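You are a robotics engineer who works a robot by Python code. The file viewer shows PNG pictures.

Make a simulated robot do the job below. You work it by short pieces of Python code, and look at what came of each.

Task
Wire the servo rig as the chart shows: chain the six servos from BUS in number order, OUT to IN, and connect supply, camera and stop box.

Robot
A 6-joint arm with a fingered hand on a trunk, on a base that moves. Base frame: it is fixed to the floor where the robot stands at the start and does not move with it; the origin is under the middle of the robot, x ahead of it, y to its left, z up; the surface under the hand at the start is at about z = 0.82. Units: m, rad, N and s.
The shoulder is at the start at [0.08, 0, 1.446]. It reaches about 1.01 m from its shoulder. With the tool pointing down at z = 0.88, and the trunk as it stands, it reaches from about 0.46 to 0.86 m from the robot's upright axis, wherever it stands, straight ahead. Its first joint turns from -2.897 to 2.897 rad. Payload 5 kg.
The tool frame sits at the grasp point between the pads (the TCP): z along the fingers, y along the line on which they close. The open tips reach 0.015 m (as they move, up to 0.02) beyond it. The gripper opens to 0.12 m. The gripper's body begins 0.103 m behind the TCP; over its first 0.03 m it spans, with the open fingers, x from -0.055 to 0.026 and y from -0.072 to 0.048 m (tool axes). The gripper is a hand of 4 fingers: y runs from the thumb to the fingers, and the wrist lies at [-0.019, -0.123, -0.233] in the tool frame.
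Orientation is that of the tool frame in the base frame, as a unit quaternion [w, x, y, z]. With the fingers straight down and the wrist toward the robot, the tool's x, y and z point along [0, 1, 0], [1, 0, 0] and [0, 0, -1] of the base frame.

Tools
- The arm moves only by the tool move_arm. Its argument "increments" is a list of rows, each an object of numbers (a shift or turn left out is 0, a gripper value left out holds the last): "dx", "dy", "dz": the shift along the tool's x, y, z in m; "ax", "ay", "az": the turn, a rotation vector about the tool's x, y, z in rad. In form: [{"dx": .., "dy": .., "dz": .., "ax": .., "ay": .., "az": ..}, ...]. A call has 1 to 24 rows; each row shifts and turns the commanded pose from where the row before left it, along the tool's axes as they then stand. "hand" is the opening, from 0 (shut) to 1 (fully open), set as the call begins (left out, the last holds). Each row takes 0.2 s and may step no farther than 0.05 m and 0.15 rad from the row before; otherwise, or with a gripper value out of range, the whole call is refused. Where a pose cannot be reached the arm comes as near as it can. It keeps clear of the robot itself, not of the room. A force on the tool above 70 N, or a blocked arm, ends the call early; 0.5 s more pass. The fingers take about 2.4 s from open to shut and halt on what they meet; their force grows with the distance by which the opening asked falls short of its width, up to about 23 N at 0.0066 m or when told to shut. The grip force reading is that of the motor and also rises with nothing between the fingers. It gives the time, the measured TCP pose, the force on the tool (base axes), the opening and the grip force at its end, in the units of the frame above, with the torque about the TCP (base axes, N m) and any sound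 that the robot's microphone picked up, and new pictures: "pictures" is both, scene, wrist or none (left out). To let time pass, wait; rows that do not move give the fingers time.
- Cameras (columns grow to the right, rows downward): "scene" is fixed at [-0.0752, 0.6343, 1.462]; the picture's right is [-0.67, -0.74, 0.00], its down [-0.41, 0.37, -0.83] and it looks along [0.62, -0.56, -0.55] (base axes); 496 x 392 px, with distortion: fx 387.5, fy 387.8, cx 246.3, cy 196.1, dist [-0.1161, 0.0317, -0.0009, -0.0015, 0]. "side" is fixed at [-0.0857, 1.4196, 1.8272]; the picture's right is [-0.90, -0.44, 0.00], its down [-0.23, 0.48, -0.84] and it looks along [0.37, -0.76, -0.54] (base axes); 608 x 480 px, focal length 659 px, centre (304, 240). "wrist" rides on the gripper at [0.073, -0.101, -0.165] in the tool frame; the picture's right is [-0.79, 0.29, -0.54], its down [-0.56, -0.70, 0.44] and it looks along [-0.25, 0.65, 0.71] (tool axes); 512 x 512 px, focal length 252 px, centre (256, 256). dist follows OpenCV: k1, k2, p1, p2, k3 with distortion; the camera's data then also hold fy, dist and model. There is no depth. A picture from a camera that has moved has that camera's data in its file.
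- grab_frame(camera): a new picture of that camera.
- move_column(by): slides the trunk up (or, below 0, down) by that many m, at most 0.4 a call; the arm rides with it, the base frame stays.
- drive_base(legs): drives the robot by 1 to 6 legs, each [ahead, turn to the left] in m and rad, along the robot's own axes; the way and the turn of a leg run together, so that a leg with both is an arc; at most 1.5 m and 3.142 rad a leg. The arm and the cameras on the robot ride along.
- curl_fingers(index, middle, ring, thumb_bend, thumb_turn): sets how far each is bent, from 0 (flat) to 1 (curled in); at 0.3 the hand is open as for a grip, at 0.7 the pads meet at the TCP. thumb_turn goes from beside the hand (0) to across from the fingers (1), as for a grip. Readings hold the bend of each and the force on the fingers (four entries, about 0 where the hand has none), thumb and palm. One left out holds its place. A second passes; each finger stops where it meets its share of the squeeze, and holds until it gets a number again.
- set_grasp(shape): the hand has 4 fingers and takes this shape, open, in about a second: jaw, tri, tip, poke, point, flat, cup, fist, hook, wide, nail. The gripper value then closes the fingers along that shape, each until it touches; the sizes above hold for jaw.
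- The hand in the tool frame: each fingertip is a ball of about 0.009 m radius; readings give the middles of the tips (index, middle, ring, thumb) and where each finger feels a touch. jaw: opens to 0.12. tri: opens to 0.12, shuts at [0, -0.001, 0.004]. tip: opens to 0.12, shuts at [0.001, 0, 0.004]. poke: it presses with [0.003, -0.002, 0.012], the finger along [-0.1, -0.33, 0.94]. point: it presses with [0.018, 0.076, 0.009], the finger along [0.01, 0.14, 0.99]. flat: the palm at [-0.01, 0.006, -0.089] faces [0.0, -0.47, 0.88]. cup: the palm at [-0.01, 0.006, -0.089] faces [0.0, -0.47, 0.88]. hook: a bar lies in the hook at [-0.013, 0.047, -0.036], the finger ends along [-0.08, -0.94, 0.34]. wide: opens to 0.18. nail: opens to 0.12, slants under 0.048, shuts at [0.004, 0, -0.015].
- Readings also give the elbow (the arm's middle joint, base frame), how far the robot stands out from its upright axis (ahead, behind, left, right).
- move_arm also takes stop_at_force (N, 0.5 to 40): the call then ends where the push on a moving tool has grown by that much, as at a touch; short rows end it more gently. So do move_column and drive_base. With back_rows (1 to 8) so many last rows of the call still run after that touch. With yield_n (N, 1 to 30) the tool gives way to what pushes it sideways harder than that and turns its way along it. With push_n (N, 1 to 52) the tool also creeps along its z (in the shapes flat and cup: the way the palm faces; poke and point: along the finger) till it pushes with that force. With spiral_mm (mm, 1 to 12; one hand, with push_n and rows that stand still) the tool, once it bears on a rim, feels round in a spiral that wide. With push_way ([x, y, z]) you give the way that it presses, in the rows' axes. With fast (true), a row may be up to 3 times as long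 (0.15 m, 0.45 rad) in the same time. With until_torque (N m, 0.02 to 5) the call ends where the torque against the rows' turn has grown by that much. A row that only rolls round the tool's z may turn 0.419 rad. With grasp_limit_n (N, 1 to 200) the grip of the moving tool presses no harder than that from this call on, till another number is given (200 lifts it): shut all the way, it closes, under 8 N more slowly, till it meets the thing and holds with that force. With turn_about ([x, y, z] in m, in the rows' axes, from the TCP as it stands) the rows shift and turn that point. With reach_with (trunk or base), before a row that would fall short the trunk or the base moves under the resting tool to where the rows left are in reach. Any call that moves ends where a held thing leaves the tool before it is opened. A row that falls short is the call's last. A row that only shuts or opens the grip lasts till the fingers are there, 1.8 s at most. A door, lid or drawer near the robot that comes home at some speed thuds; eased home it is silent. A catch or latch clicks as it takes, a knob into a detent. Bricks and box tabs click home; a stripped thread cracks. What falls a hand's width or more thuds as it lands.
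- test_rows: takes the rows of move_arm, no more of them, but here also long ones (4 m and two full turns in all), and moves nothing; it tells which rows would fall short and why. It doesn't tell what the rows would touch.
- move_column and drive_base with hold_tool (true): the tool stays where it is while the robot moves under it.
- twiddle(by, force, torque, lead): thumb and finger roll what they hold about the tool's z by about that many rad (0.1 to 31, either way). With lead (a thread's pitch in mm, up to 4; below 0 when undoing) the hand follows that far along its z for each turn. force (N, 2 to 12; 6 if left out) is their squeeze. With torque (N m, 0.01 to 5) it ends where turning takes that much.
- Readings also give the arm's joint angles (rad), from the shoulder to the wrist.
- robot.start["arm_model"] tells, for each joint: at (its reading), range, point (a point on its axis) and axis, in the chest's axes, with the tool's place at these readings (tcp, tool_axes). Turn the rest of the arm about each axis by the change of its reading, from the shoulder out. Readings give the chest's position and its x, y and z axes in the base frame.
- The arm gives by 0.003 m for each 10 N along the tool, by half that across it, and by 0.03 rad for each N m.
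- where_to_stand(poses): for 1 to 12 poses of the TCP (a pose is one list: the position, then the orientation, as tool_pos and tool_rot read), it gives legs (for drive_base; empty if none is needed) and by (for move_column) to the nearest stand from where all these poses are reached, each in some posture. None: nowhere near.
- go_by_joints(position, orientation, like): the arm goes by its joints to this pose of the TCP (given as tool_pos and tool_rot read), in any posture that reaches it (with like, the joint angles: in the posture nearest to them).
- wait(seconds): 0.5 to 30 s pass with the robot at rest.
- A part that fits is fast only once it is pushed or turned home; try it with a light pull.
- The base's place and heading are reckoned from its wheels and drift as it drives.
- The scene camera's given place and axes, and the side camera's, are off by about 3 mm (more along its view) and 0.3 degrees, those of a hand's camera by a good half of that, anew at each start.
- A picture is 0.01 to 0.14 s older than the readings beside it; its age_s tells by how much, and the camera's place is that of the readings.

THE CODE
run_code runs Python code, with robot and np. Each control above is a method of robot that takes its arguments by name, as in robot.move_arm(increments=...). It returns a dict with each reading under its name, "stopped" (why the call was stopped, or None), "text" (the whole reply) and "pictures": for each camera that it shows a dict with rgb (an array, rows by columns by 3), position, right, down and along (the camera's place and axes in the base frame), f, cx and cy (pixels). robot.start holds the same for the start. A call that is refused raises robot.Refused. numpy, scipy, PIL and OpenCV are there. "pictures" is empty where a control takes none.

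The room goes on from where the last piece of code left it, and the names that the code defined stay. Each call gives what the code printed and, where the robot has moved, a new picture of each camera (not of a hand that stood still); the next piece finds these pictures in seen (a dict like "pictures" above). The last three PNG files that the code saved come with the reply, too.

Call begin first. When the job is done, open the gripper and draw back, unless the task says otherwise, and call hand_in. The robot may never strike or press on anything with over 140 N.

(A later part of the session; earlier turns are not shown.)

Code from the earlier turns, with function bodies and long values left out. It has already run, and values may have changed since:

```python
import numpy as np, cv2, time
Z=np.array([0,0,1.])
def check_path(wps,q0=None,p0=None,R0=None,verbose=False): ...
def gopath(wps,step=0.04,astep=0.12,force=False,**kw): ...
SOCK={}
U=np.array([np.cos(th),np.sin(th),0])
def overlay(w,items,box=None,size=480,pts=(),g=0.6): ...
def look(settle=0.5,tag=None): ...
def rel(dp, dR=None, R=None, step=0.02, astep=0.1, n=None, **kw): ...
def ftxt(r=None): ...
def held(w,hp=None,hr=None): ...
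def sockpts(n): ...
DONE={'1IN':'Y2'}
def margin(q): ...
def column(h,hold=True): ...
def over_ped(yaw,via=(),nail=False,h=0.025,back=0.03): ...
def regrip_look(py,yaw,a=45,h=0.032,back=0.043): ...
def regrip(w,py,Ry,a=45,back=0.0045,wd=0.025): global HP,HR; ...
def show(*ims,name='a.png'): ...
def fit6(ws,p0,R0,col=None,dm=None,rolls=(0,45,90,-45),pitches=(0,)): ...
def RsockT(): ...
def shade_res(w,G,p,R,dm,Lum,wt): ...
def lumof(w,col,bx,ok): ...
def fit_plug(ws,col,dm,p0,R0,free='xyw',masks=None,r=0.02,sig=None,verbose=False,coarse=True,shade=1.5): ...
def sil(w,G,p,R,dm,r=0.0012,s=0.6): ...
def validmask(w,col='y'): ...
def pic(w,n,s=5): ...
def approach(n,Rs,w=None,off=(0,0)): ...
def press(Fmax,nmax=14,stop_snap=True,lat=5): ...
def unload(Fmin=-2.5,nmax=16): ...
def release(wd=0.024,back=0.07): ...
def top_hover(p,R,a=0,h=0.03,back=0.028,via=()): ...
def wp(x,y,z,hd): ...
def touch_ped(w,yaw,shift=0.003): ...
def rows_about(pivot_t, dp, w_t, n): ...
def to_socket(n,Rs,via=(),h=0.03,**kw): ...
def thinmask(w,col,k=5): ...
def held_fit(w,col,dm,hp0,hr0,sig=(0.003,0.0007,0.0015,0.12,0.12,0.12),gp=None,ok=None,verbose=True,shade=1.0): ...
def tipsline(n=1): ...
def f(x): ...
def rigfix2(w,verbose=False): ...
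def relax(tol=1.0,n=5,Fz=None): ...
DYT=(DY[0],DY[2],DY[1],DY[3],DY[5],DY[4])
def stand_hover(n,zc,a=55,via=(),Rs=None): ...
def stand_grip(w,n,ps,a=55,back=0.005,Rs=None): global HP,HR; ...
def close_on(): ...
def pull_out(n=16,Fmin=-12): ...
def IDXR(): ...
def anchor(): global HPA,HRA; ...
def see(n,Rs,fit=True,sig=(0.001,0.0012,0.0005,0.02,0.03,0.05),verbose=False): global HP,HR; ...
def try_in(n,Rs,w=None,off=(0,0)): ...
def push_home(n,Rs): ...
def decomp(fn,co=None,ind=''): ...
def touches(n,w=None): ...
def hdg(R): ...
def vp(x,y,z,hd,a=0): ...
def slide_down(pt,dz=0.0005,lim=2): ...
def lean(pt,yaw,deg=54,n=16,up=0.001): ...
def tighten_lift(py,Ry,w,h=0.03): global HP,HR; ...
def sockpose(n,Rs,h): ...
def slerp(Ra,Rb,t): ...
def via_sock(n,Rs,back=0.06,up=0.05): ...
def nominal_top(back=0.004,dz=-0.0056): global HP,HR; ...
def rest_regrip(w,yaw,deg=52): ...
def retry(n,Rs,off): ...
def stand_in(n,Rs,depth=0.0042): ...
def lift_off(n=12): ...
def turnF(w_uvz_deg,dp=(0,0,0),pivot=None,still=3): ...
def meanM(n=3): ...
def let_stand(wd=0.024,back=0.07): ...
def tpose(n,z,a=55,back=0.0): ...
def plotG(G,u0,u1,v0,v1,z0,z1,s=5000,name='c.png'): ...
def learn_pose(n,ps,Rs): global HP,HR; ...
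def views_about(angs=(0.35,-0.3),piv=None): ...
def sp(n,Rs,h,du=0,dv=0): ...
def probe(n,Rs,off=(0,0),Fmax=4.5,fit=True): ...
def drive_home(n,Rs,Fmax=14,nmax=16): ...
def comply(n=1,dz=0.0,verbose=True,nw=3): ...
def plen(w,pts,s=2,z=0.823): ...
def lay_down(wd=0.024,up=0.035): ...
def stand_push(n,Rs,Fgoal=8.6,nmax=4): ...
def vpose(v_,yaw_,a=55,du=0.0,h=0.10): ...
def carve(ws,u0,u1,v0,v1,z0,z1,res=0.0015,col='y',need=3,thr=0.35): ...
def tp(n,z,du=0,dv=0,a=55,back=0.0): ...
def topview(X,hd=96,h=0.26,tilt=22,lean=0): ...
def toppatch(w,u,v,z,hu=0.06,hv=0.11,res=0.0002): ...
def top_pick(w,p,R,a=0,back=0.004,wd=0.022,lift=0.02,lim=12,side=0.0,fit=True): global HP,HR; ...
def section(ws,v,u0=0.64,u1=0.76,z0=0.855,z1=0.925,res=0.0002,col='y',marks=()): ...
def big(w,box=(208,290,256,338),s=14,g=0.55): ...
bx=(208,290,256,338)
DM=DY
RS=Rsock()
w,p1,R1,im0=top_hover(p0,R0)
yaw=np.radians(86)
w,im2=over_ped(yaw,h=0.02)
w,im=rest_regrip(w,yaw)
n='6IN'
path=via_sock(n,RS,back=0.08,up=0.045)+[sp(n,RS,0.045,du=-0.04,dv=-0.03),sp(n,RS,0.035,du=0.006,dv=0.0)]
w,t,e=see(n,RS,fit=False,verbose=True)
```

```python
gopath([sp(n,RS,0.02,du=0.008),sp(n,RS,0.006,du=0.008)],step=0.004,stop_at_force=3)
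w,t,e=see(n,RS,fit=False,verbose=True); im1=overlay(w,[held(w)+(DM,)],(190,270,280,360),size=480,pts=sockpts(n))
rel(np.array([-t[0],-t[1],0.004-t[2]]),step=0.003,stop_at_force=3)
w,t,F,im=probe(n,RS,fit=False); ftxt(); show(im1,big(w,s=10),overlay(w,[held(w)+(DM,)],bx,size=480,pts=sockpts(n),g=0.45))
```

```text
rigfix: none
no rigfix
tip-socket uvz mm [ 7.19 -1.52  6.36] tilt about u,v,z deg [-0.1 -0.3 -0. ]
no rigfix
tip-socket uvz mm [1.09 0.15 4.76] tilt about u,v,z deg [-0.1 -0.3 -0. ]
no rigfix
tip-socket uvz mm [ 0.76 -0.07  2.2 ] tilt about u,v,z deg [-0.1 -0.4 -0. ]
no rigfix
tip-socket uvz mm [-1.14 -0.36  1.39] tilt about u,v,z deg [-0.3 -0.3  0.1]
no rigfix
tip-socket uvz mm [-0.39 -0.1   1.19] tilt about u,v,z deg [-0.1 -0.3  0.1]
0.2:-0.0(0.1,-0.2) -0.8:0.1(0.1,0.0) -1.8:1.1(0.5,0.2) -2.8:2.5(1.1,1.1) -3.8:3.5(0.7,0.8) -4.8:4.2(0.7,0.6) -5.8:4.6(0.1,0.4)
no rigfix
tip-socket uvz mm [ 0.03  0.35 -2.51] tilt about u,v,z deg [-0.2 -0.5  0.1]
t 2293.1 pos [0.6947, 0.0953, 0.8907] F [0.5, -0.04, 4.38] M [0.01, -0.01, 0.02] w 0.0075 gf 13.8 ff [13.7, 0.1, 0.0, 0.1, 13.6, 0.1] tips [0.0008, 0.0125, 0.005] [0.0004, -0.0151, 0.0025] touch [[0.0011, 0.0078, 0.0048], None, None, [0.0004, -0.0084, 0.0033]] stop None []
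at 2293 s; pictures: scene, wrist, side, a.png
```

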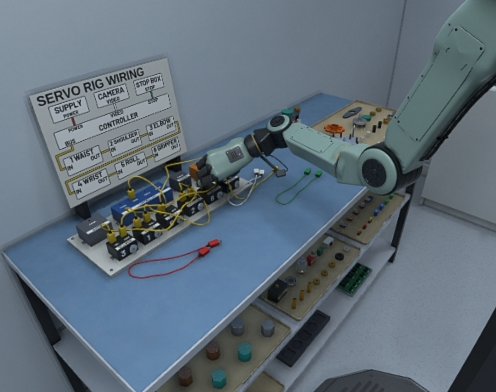

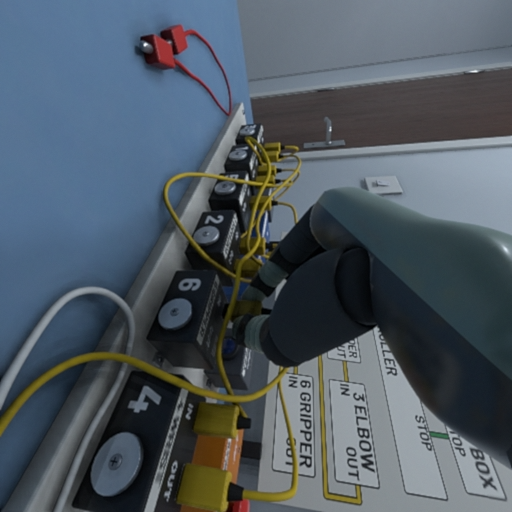

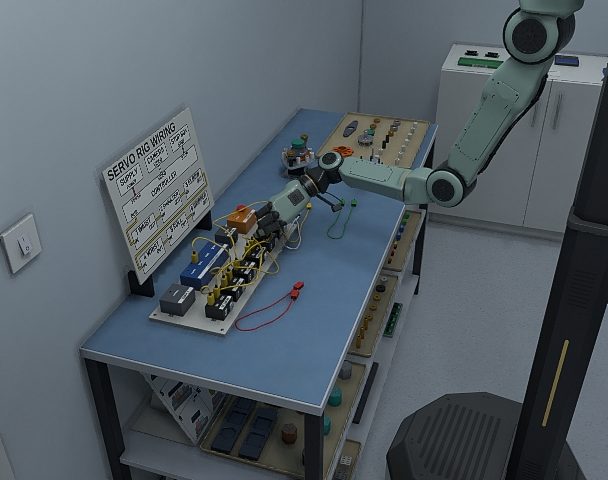

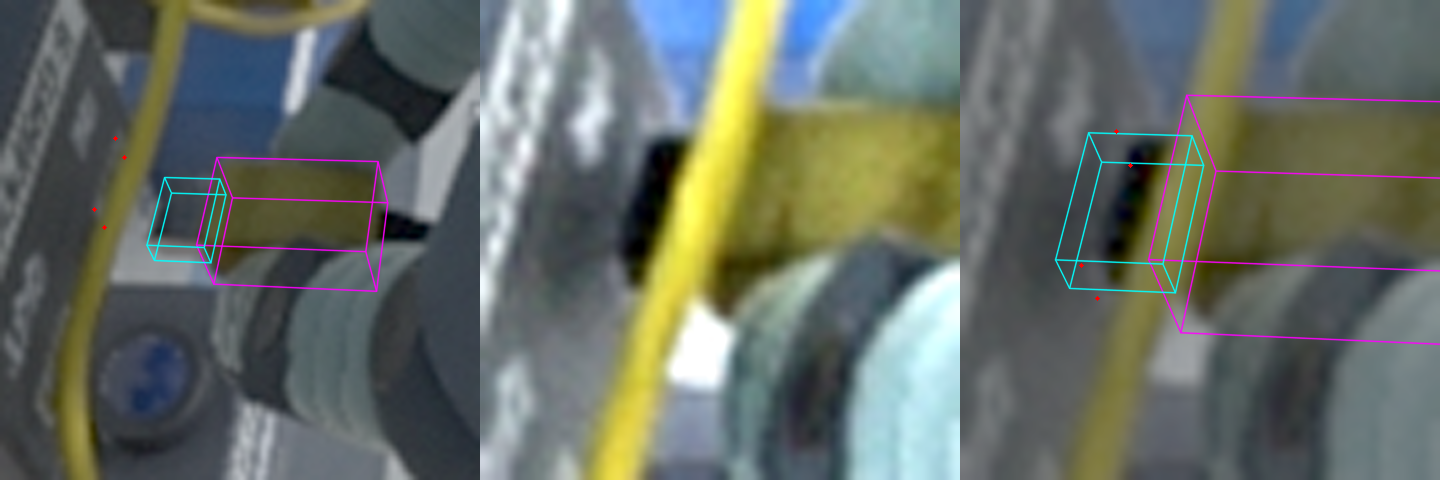

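```python
im=stand_push(n,RS,nmax=4); ftxt(); w=look(); show(im,big(w,s=6))
```

```text
F [ 0.2 -0.1  4.6] M [ 0.003 -0.022 -0.01 ] turn [ 0. -0. -0.] -> [0.7 0.4 5.2] []
F [0.7 0.3 5.2] M [-0.001  0.024  0.016] turn [-0.   0.1  0.3] -> [ 0.5 -0.3  6.5] []
F [ 0.7 -0.2  6.1] M [-0.009  0.036 -0.009] turn [-0.   0.7 -0. ] -> [0.8 0.6 6. ] []
F [1.  1.1 7.2] M [-0.024  0.03  -0.017] turn [-0.1  0.4 -0.4] -> [1.1 1.4 7.1] []
no rigfix
tip-socket uvz mm [-0.8   2.02 -4.69] tilt about u,v,z deg [ 2.7  3.1 -0.3]
pull 7.2/89.3 6.1/89.6 5.5/89.7 2.3/90.2 1.6/91.5 -0.7/91.9 -3.0/92.4 F [ 1.4 -0.4 -3. ]
no rigfix
tip-socket uvz mm [-1.55  3.15 -4.42] tilt about u,v,z deg [ 6.8  6.5 -0.3]
relaxed [0.5 0.  1.8]
t 2314.1 pos [0.6968, 0.0957, 0.8905] F [0.52, 0.09, 1.78] M [0.0, -0.06, 0.01] w 0.0085 gf 13.8 ff [14.2, 0.0, 0.1, 0.0, 14.0, 0.1] tips [0.0037, 0.0119, 0.006] [0.0018, -0.0158, 0.0041] touch [[0.0031, 0.0061, 0.0043], None, None, [0.0025, -0.0101, 0.0034]] stop None []
at 2315 s; pictures: scene, wrist, side, a.png
```

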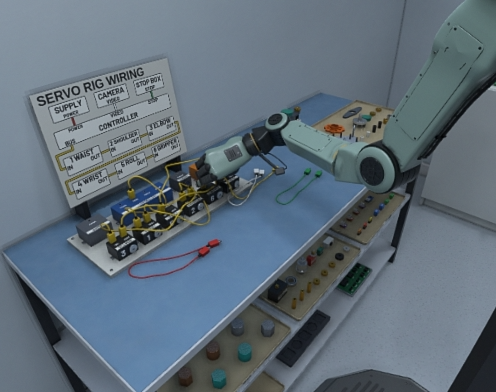

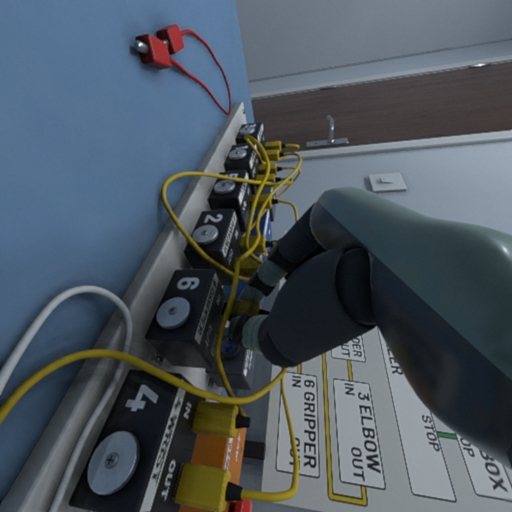

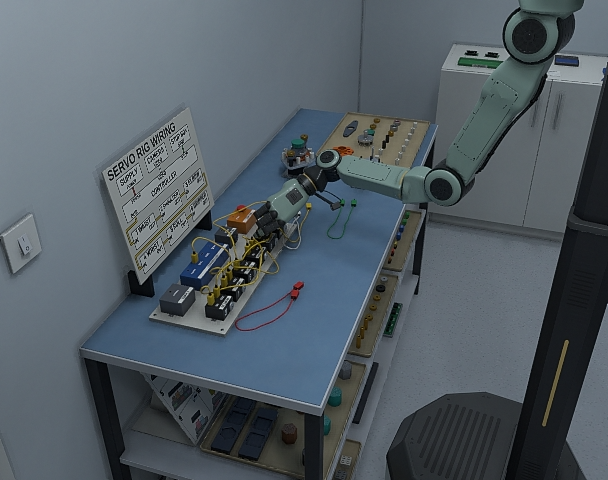

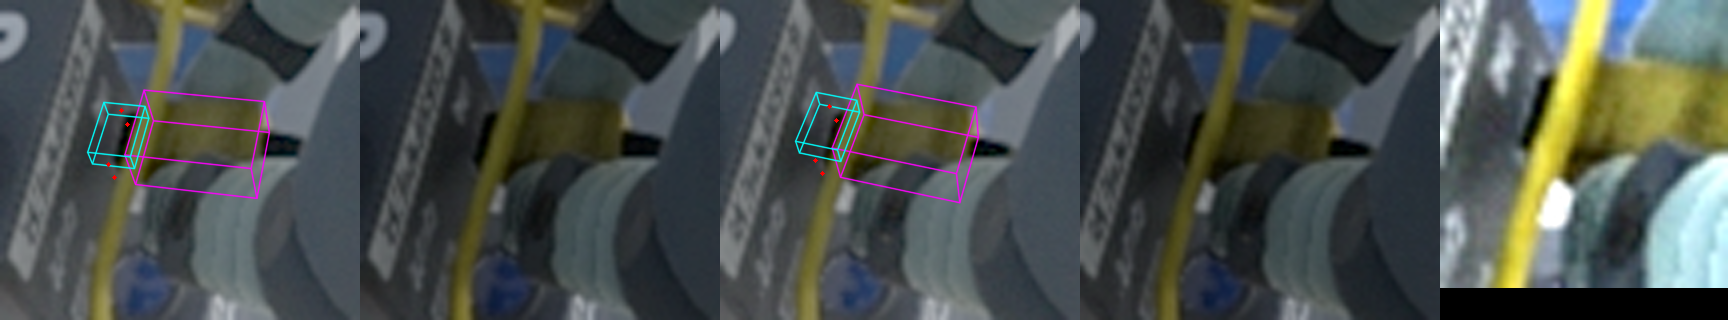

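```python
let_stand(); ftxt(); w=look(); w,k=rigfix2(w,True)
ps=SOCK[n]+Z*0.0175
show(overlay(w,[(ps,RS,DM)],size=500))
```

```text
t 2320.1 pos [0.6469, 0.0812, 0.9459] F [0.7, 0.6, 0.5] M [0.04, 0.02, 0.0] w 0.0243 gf 0.0 ff [0.1, 0.1, 0.1, 0.1, 0.1, 0.0] tips [0.0012, 0.0207, 0.0053] [-0.0001, -0.0231, 0.0045] touch None stop None []
rigfix: none
at 2321 s; pictures: scene, wrist, side, a.png
```

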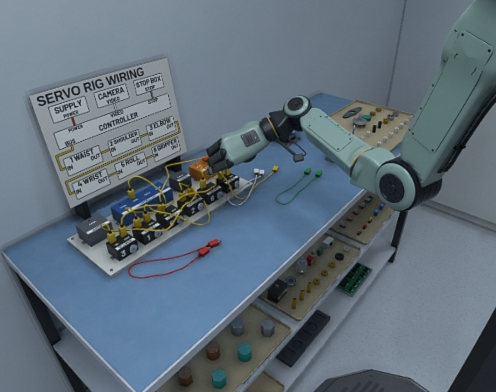

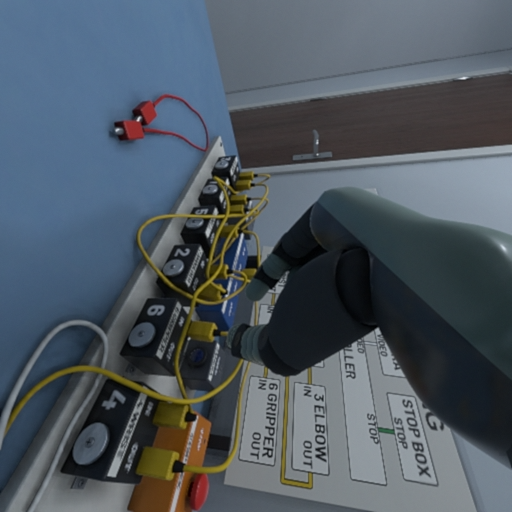

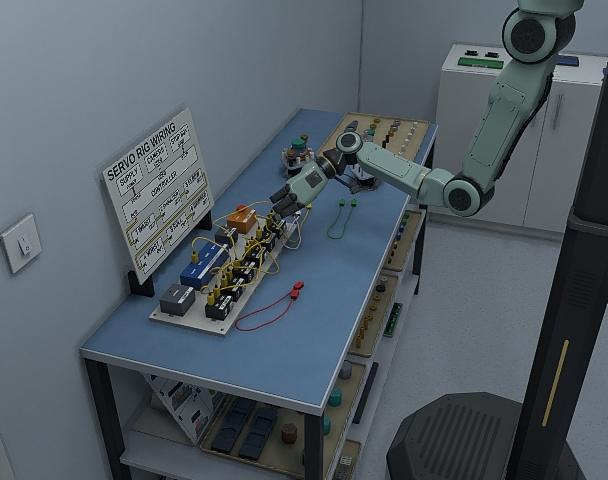

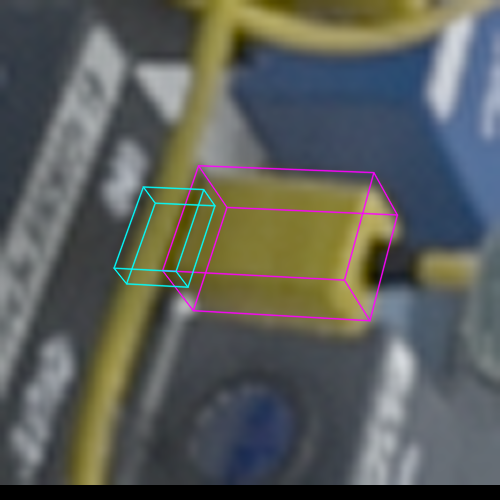

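```python
DM=DYT;RS=RsockT();GLIM=12
pe,Re=tpose('6IN',0.022,back=0.07)
w,ps,im=stand_hover('6IN',0.0175,via=[(pe+Z*0.01,Re)]); show(im); WH=w
```

```text
rigfix [('5OUT', 0.81), ('cP', 0.98), ('cV', 0.96), ('cS', 0.84), ('camV', 0.93)] [-0.6   0.57 -0.15] 0.37
stands at [ 0.   0.  18.2] cost 41
at 2327 s; pictures: scene, wrist, side, a.png
```

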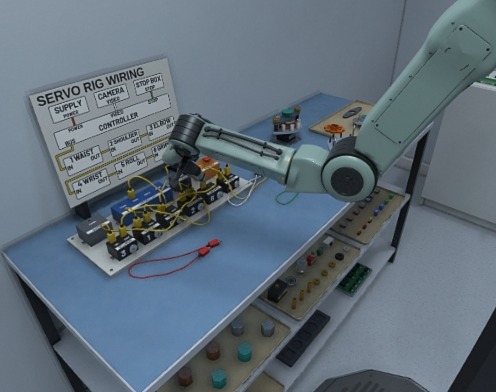

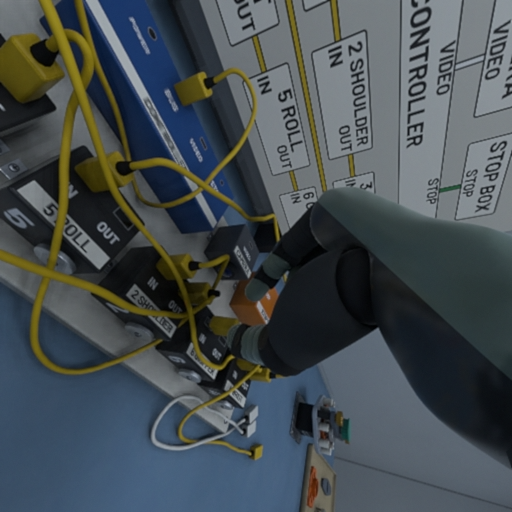

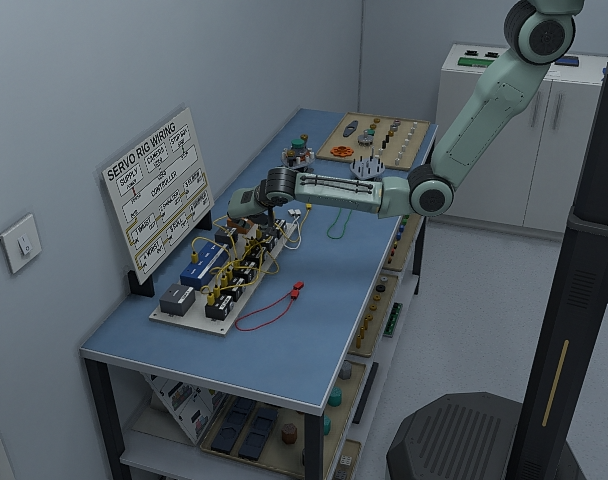

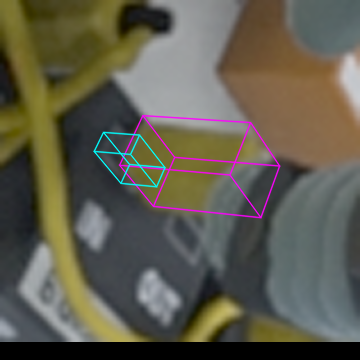

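```python
w,im=stand_grip(w,'6IN',ps); ftxt(); show(im); WH2=w
```

```text
off mm [ 0.   0.  -0.1]
t 2330.5 pos [0.6988, 0.0961, 0.891] F [0.57, 0.01, 0.33] M [-0.02, 0.0, -0.03] w 0.0243 gf 0.1 ff [0.1, 0.0, 0.1, 0.0, 0.0, 0.1] tips [0.0012, 0.0207, 0.0053] [-0.0001, -0.0231, 0.0045] touch None stop None []
at 2331 s; pictures: scene, wrist, side, a.png
```

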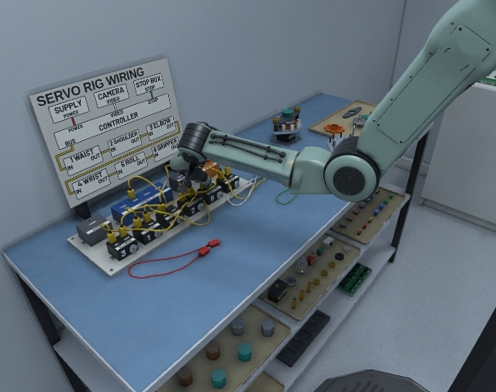

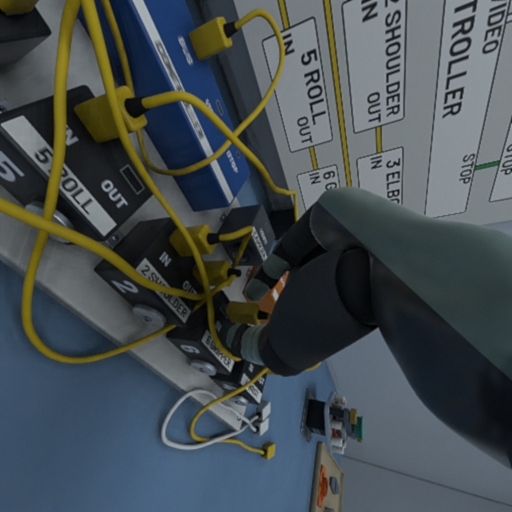

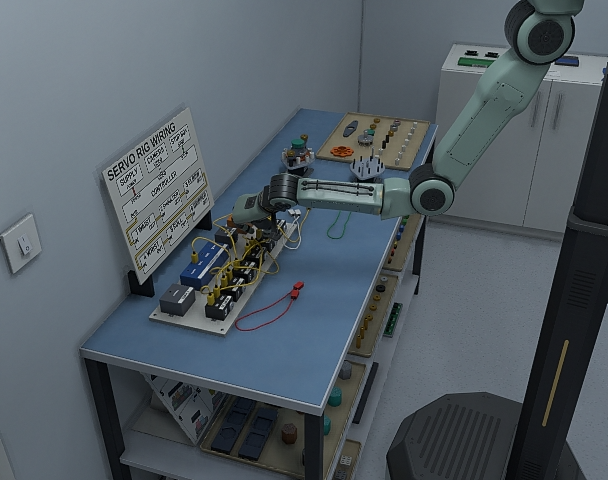

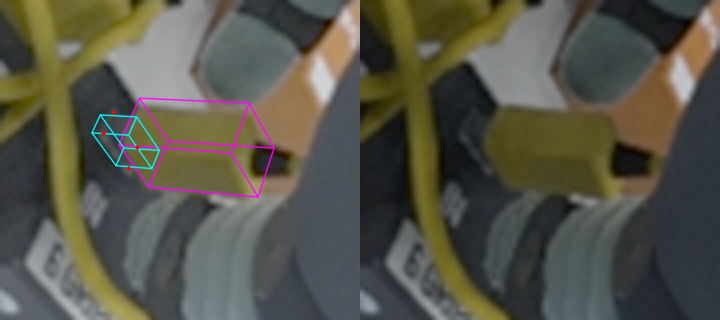

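```python
close_on(); w=learn_pose('6IN',ps,RS); im1=pic(w,'6IN',4); F=pull_out(); w,t,e=see('6IN',RS,fit=False); WP=w; ftxt(); show(im1,pic(w,'6IN',4))
```

```text
relaxed [ 0.2 -0.3  0.5]
relaxed [ 0.6 -0.5  0.7]
t 2336.9 pos [0.699, 0.0961, 0.8911] F [0.64, -0.4, 0.71] M [-0.02, -0.02, -0.03] w 0.0062 gf 11.8 ff [12.3, 0.0, 0.0, 0.1, 11.5, 0.0] tips [0.003, 0.0112, 0.0047] [-0.0002, -0.014, 0.0021] touch [[0.003, 0.0056, 0.0052], None, None, [0.0004, -0.0057, 0.0026]] stop None []
rigfix [('5OUT', 0.94), ('cS', 0.93)] [0.24 0.85 0.32] 0.25
rigfix [('5OUT', 0.94), ('cS', 0.93)] [0.25 0.8  0.32] 0.22
HP old [ 3.6 -0.6  8.1] new [[3.7, -0.8, 8.2], [3.7, -0.8, 8.2]] tips mid [ 1.4 -1.4  3.4]
pull -1.3/91.5 -3.1/93.4 -0.5/96.7 0.0/95.5 0.2/95.9 0.1/97.6 0.0/99.4 -0.2/99.4 F [ 0.1 -0.1 -0.2]
tip-socket uvz mm [-0.19 -0.25  5.59] tilt about u,v,z deg [0. 0. 0.]
t 2345.7 pos [0.6977, 0.0969, 0.8994] F [-0.02, 0.0, 0.3] M [-0.01, -0.01, -0.01] w 0.0067 gf 12.3 ff [12.1, 0.1, 0.0, 0.0, 12.2, 0.0] tips [0.003, 0.0112, 0.0047] [0.0015, -0.0137, 0.0033] touch [[0.0028, 0.0048, 0.0056], None, None, [0.0008, -0.0058, 0.0041]] stop None []
at 2346 s; pictures: scene, wrist, side, a.png
```

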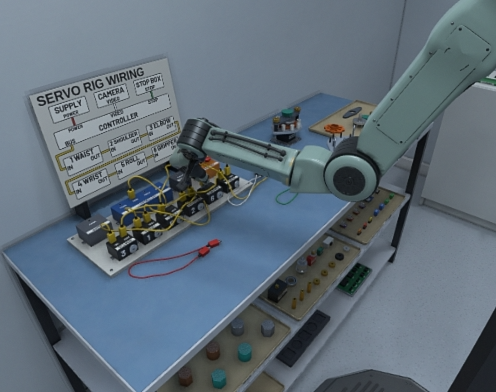

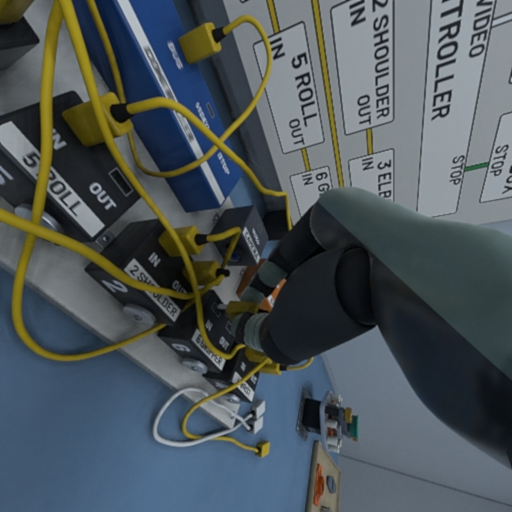

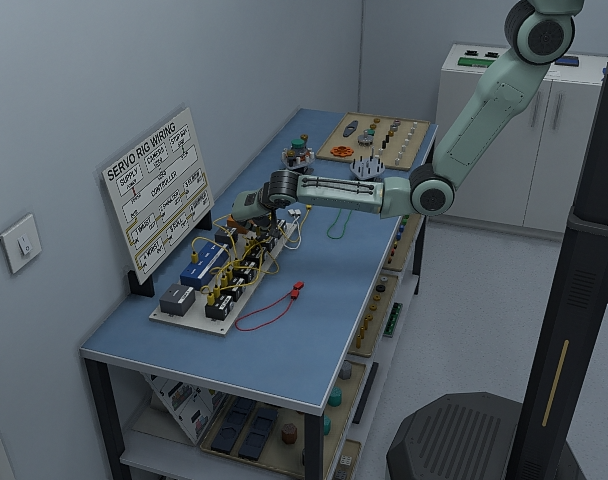

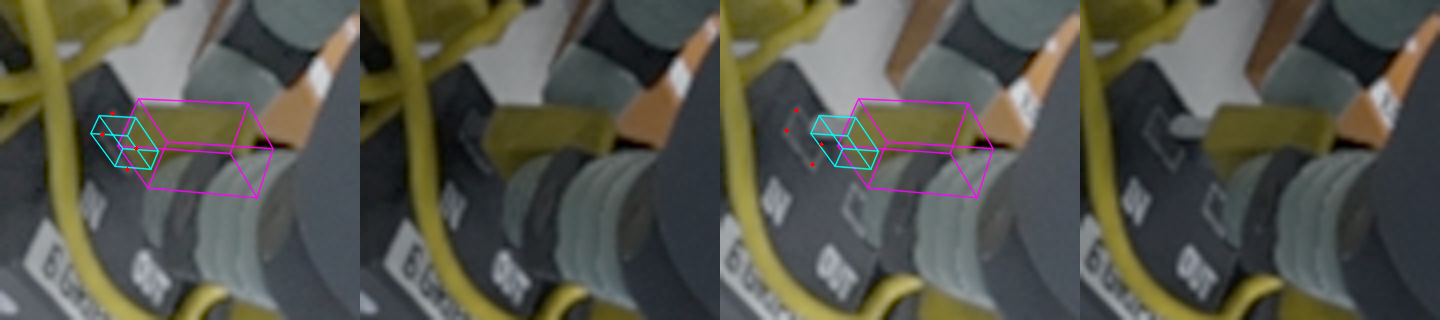

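```python
n='5OUT'
path=[sp('6IN',RS,0.065),sp(n,RS,0.07,du=0.002),sp(n,RS,0.05,du=0.004)]
print(check_path(path)); gopath(path,step=0.01,stop_at_force=3)
w,t,e=see(n,RS,fit=False,verbose=True); WS=[WH,WH2,WP,w]; ftxt()
ims=[section(WS,v,marks=[(0.7051,0.8644)]) for v in (0.14,0.1255)]
cv2.imwrite('b.png',np.hstack(ims)[...,::-1])
show(overlay(w,[held(w)+(DM,)],(130,220,310,400),size=800,pts=sockpts(n)))
```

```text
(3.463050988409647e-08, np.float64(0.0762186937664655), np.float64(1.0863460101482039), array([-0.5964,  0.4952,  0.    ,  1.2186, -0.7708, -1.3357,  0.2919]))
rigfix [('5OUT', 0.74), ('supP', 0.99), ('cP', 0.98), ('cV', 0.95), ('cS', 0.8)] [-0.6   0.17 -0.12] 0.3
tip-socket uvz mm [ 6.01  1.09 50.1 ] tilt about u,v,z deg [-0. -0.  0.]
t 2354.8 pos [0.6895, 0.2199, 0.9444] F [-0.05, -0.03, 0.12] M [0.01, -0.01, -0.01] w 0.0065 gf 12.2 ff [12.1, 0.0, 0.0, 0.0, 12.0, 0.1] tips [0.0024, 0.0111, 0.0046] [0.0015, -0.0137, 0.0033] touch [[0.0038, 0.0052, 0.0046], None, None, [0.0009, -0.007, 0.0042]] stop None []
at 2355 s; pictures: scene, wrist, side, b.png, a.png
```

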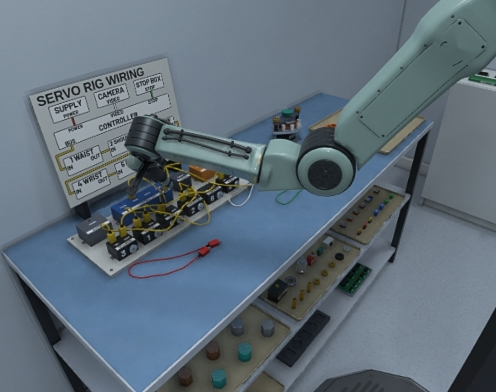

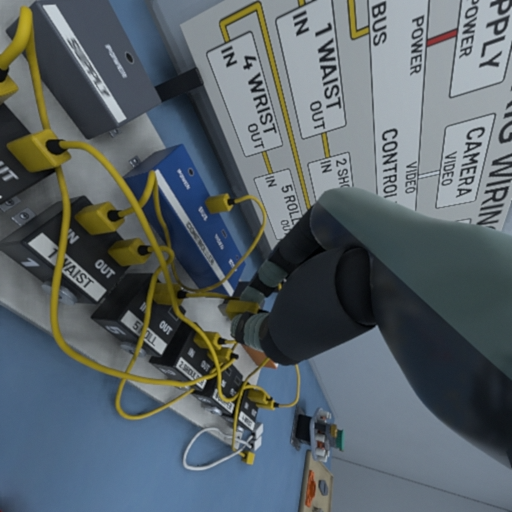

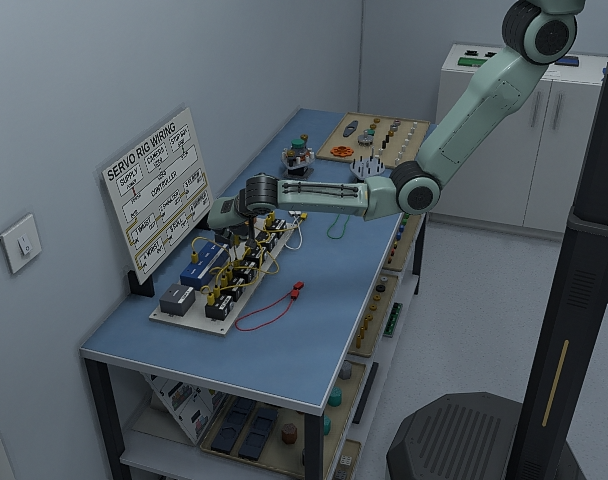

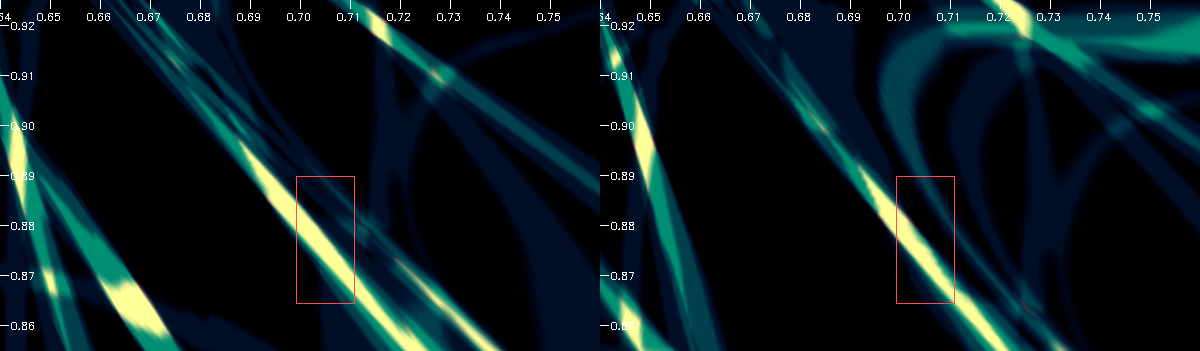

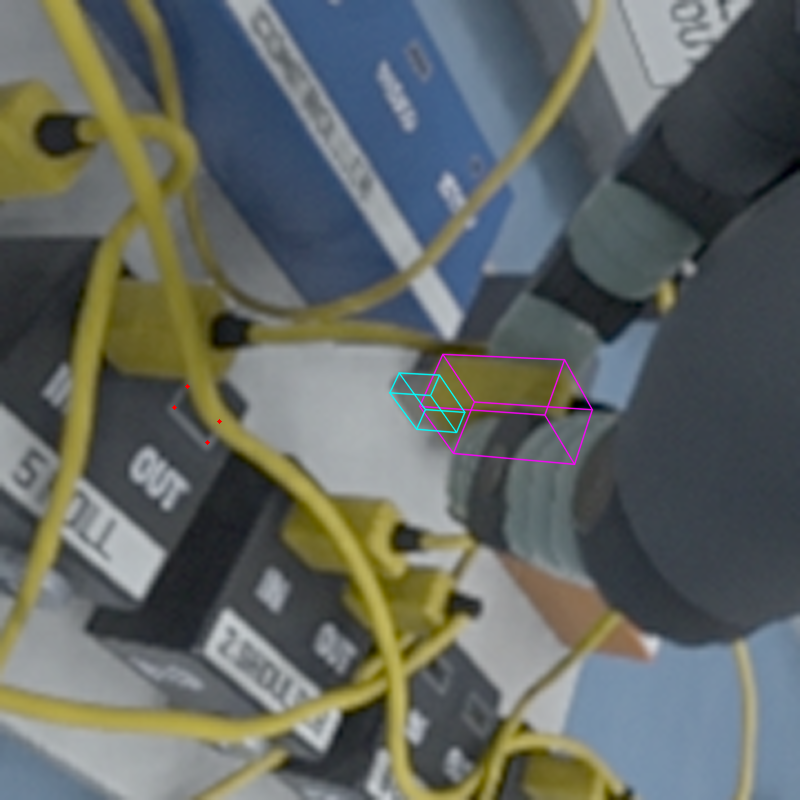

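```python
ims=[]
for h_,du_ in ((0.03,0.001),(0.026,0.009),(0.005,0.009)):
    gopath([sp(n,RS,h_,du=du_)],step=0.004,stop_at_force=3)
    w,t,e=see(n,RS,fit=False); ims.append(overlay(w,[held(w)+(DM,)],(170,250,300,380),size=520,pts=sockpts(n)))
rel(np.array([-t[0],-t[1],0.004-t[2]]),step=0.003,stop_at_force=3)
w,t,e=see(n,RS,fit=False,verbose=True); ims.append(overlay(w,[held(w)+(DM,)],(170,250,300,380),size=520,pts=sockpts(n)))
ftxt(); cv2.imwrite('a.png',np.vstack([np.hstack(ims[:2]),np.hstack(ims[2:])])[...,::-1])
```

```text
tip-socket uvz mm [ 0.81 -0.33 31.35] tilt about u,v,z deg [-0.   0.   0.1]
tip-socket uvz mm [10.53  1.14 25.64] tilt about u,v,z deg [0.1 0.  0. ]
tip-socket uvz mm [10.27  1.87  4.95] tilt about u,v,z deg [ 0.   0.1 -0.1]
rigfix [('5OUT', 0.81), ('cP', 0.73), ('cV', 0.92)] [-0.26  1.39 -0.04] 0.41
tip-socket uvz mm [-0.86  0.47  3.55] tilt about u,v,z deg [ 0.  -0.1 -0. ]
t 2362.5 pos [0.682, 0.2172, 0.8984] F [0.42, -0.19, 0.4] M [0.0, 0.02, 0.0] w 0.0065 gf 12.0 ff [12.0, 0.1, 0.0, 0.1, 12.1, 0.0] tips [0.0029, 0.0105, 0.0056] [-0.0005, -0.0139, 0.0027] touch [[0.0025, 0.0052, 0.0046], None, None, [0.0012, -0.0062, 0.0028]] stop None []
at 2363 s; pictures: scene, wrist, side, a.png
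```

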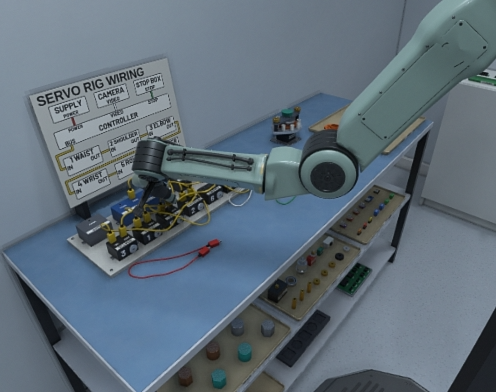

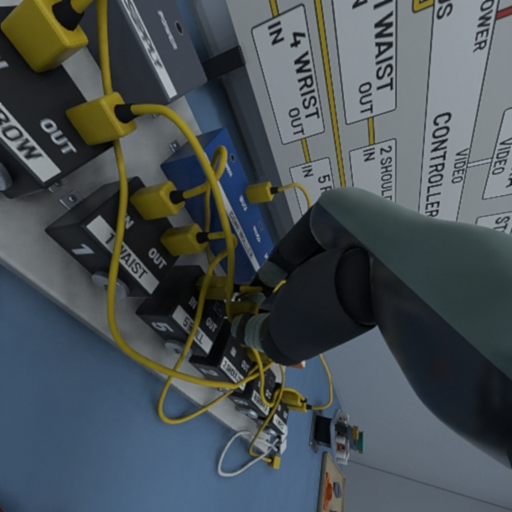

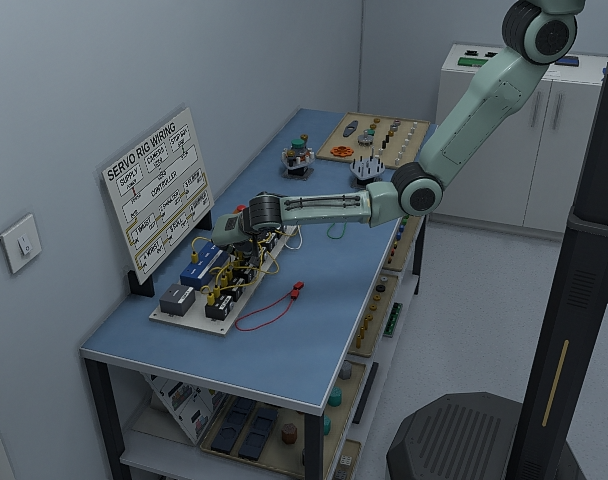

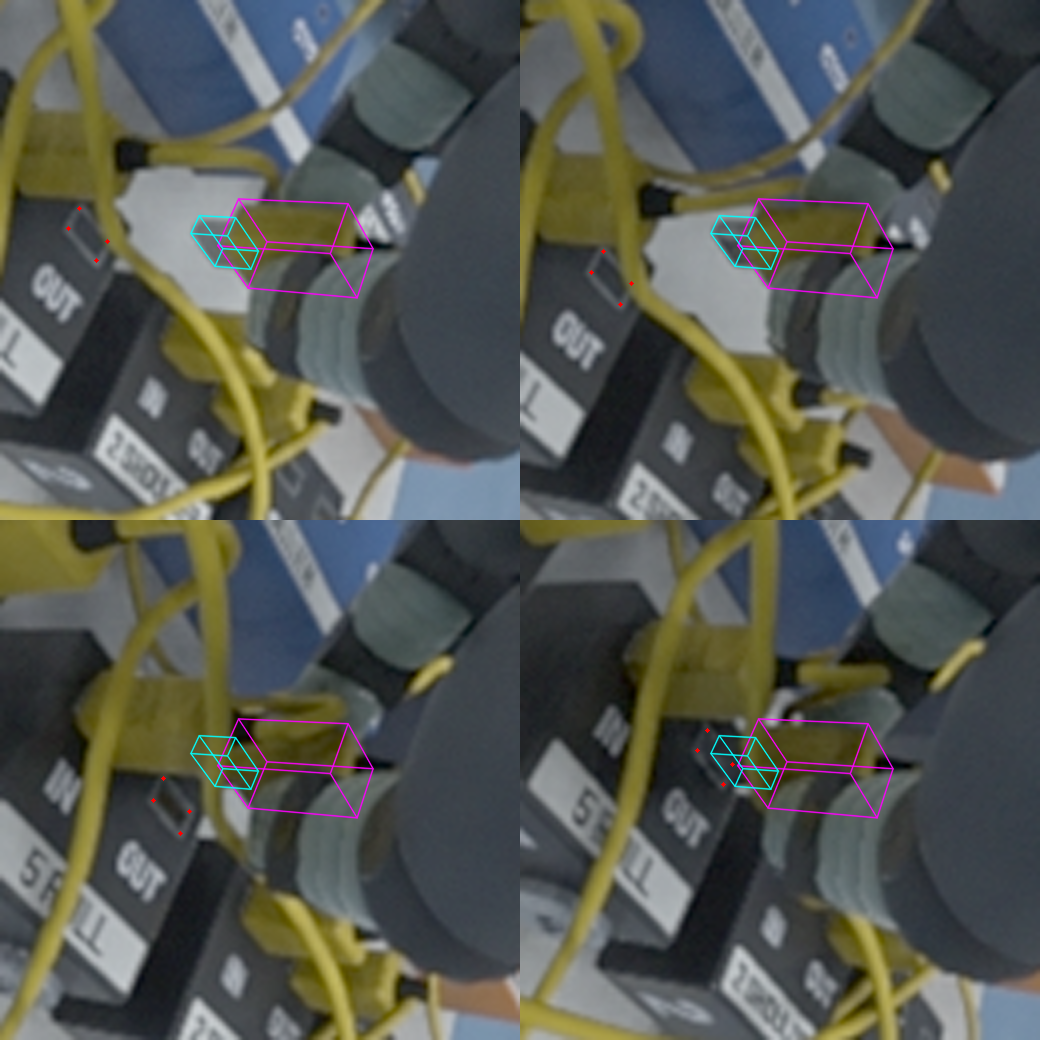

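```python
im0=big(w,(200,280,280,360),s=7)
w,t,F,im=probe(n,RS,fit=False); ftxt(); show(im0,big(w,(200,280,280,360),s=7)); cv2.imwrite('b.png',im[...,::-1])
```

```text
tip-socket uvz mm [-0.71  0.41  3.51] tilt about u,v,z deg [ 0.  -0.1 -0. ]
tip-socket uvz mm [-0.07 -0.08  2.78] tilt about u,v,z deg [ 0.1  0.  -0. ]
1.8:0.1(0.1,0.1) 0.8:0.7(0.9,0.3) -0.2:1.5(0.6,-0.1) -1.2:1.8(0.1,0.3) -2.2:2.2(0.5,0.2) -3.2:3.6(0.6,0.1) -4.2:5.3(0.5,0.0)
tip-socket uvz mm [ 1.55  0.1  -2.49] tilt about u,v,z deg [ 0.1 -0.3 -0.1]
t 2370.8 pos [0.6834, 0.2178, 0.8926] F [0.37, -0.11, 5.43] M [-0.01, -0.02, 0.01] w 0.0066 gf 11.5 ff [12.5, 0.0, 0.0, 0.0, 12.4, 0.0] tips [0.002, 0.0119, 0.0048] [-0.0009, -0.0127, 0.0024] touch [[0.002, 0.0059, 0.0048], None, None, [0.0005, -0.0058, 0.0029]] stop None []
at 2371 s; pictures: scene, wrist, side, a.png, b.png
```

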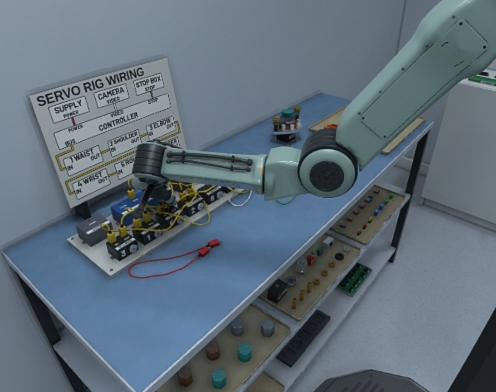

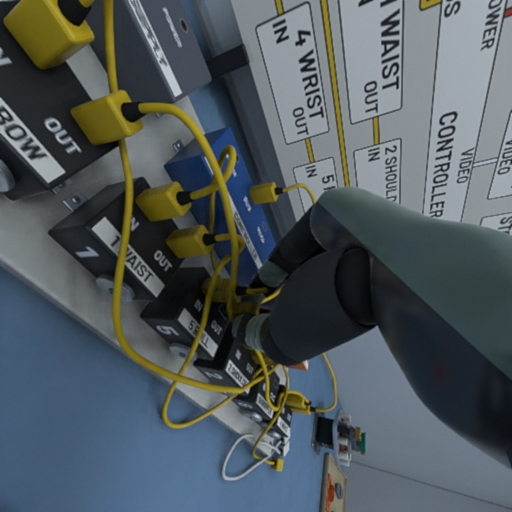

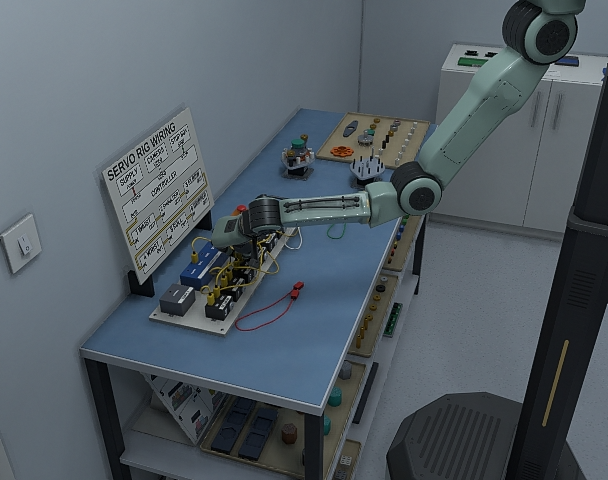

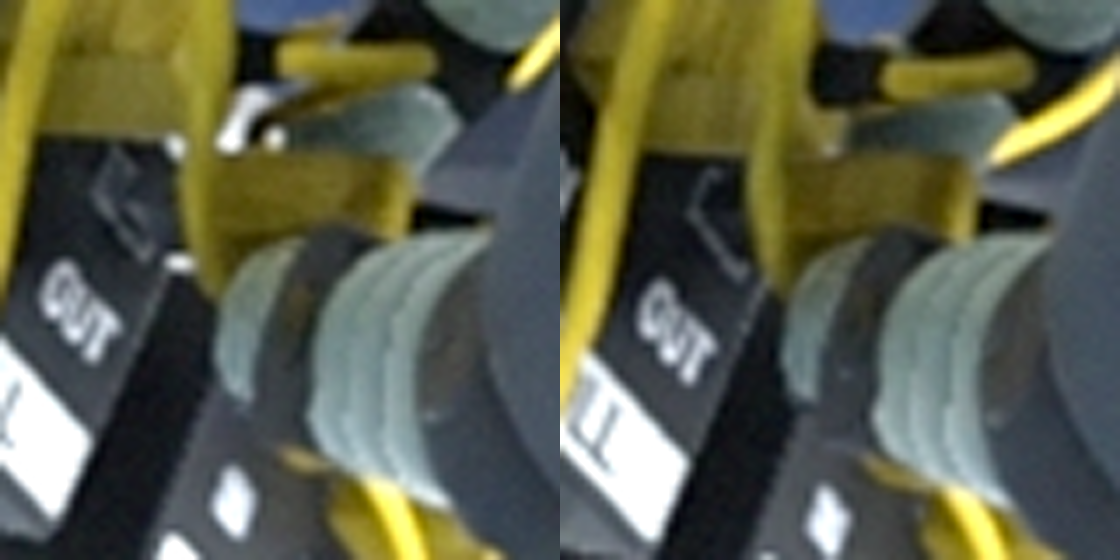

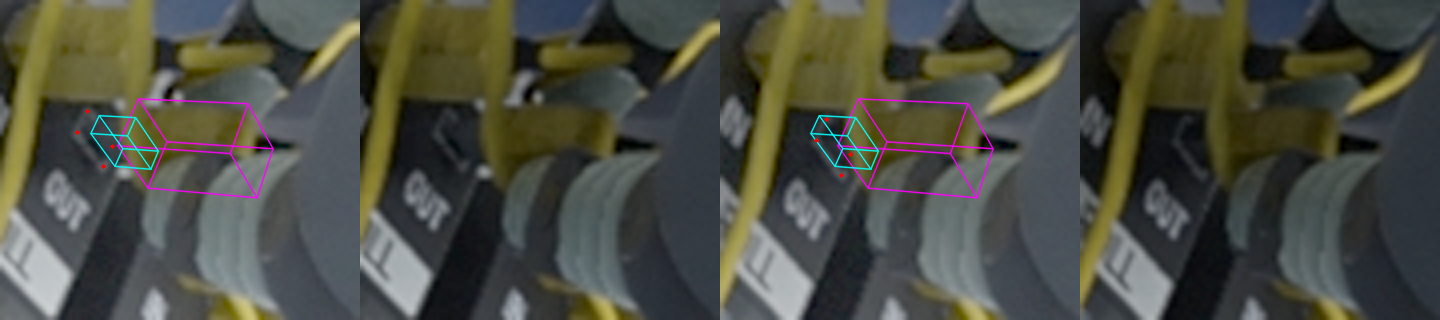

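```python
ok_,im=drive_home(n,RS,Fmax=13); print(ok_); ftxt(); w=look(); show(im,big(w,(200,280,280,360),s=5))
```

```text
F [ 0.  -0.   8.7] M [ 0.009 -0.027 -0.053] turn [ 0.  -0.3 -3. ] -> [-0.1 -0.4  7.6] []
F [ 0.6 -0.3  9.4] M [-0.012  0.012 -0.024] turn [-0.   0.  -1.1] -> [-0.1 -0.   9. ] []
F [ 0.  -0.4  8.8] M [ 0.01  -0.038 -0.027] turn [ 0.  -0.8 -1.3] -> [ 0.4 -0.9  9.2] []
F [ 1.4 -0.1  9.3] M [-0.009  0.01  -0.006] turn [-0.  0. -0.] -> [ 0.2 -0.4 10.3] []
F [ 0.1 -0.6 10.4] M [ 0.023 -0.017 -0.017] turn [ 0.  -0.  -0.4] -> [ 0.4 -0.1  7.7] ['heard: snap']
drive 6.3/93.4 7.0/91.4 7.5/90.3 8.7/90.9 7.6/89.6 9.3/89.1 9.0/88.4 9.2/88.1 10.3/87.3 7.7/86.1 SNAP
press 8.3/85.4 9.1/85.1 9.1/85.1 11.0/84.0 F [-0.4  0.4 11. ]
tip-socket uvz mm [  2.03   1.6  -10.16] tilt about u,v,z deg [-0.2 -1.4 -5.6]
pull 9.6/84.1 10.0/84.0 8.1/84.2 5.8/84.5 4.2/86.0 2.7/85.7 1.2/86.0 0.5/86.8 -0.8/87.1 -3.5/86.5 F [ 0.9  1.5 -3.5]
True
t 2401.5 pos [0.6819, 0.2175, 0.8865] F [0.71, 1.62, -3.47] M [0.02, -0.06, 0.01] w 0.0072 gf 11.9 ff [12.1, 0.0, 0.0, 0.0, 11.8, 0.0] tips [0.0034, 0.0116, 0.0048] [0.0006, -0.0141, 0.0029] touch [[0.0018, 0.0045, 0.0046], None, None, [0.0, -0.0069, 0.0028]] stop None []
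at 2402 s; pictures: scene, wrist, side, a.png
```

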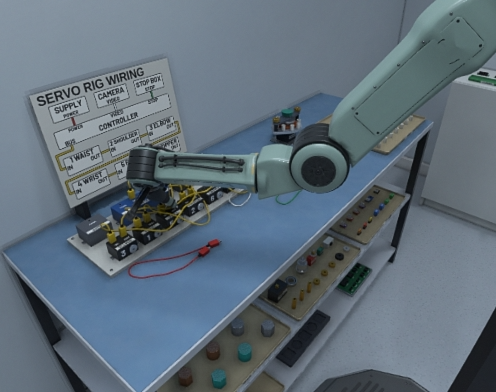

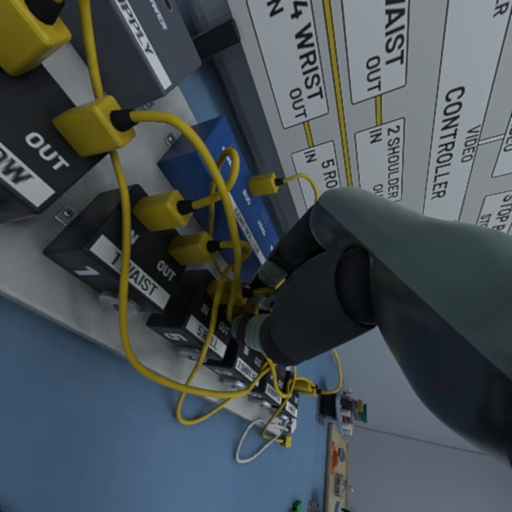

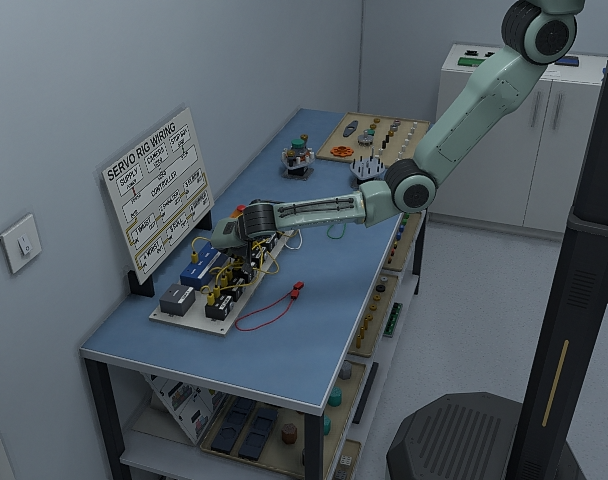

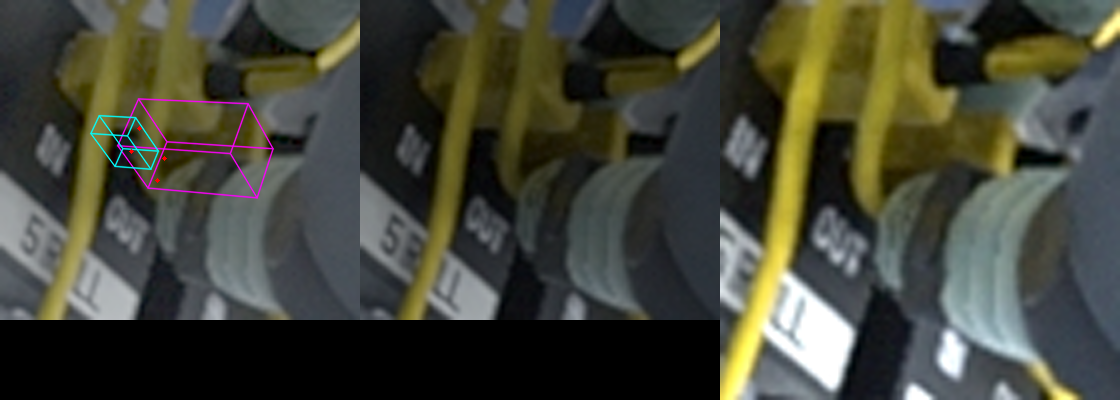

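```python
DONE[n]='Y6'
release(wd=0.02); ftxt(); w=look(); im1=w['rgb']
r=rel(Z*0.04-U*0.03,step=0.015,stop_at_force=3); w=look(); ftxt(); show(im1,w['rgb'])
```

```text
t 2408.4 pos [0.6799, 0.2561, 0.952] F [0.1, 0.3, 1.1] M [0.02, -0.05, 0.03] w 0.0201 gf 0.0 ff [0.0, 0.1, 0.0, 0.0, 0.1, 0.1] tips [0.0006, 0.019, 0.0056] [-0.0003, -0.0201, 0.0029] touch None stop None []
t 2411.8 pos [0.6509, 0.2534, 0.9932] F [0.67, 0.25, 0.37] M [0.0, 0.02, -0.02] w 0.0201 gf 0.1 ff [0.0, 0.0, 0.0, 0.1, 0.0, 0.0] tips [0.0006, 0.019, 0.0056] [-0.0003, -0.0201, 0.0029] touch None stop None []
at 2412 s; pictures: scene, wrist, side, a.png
```

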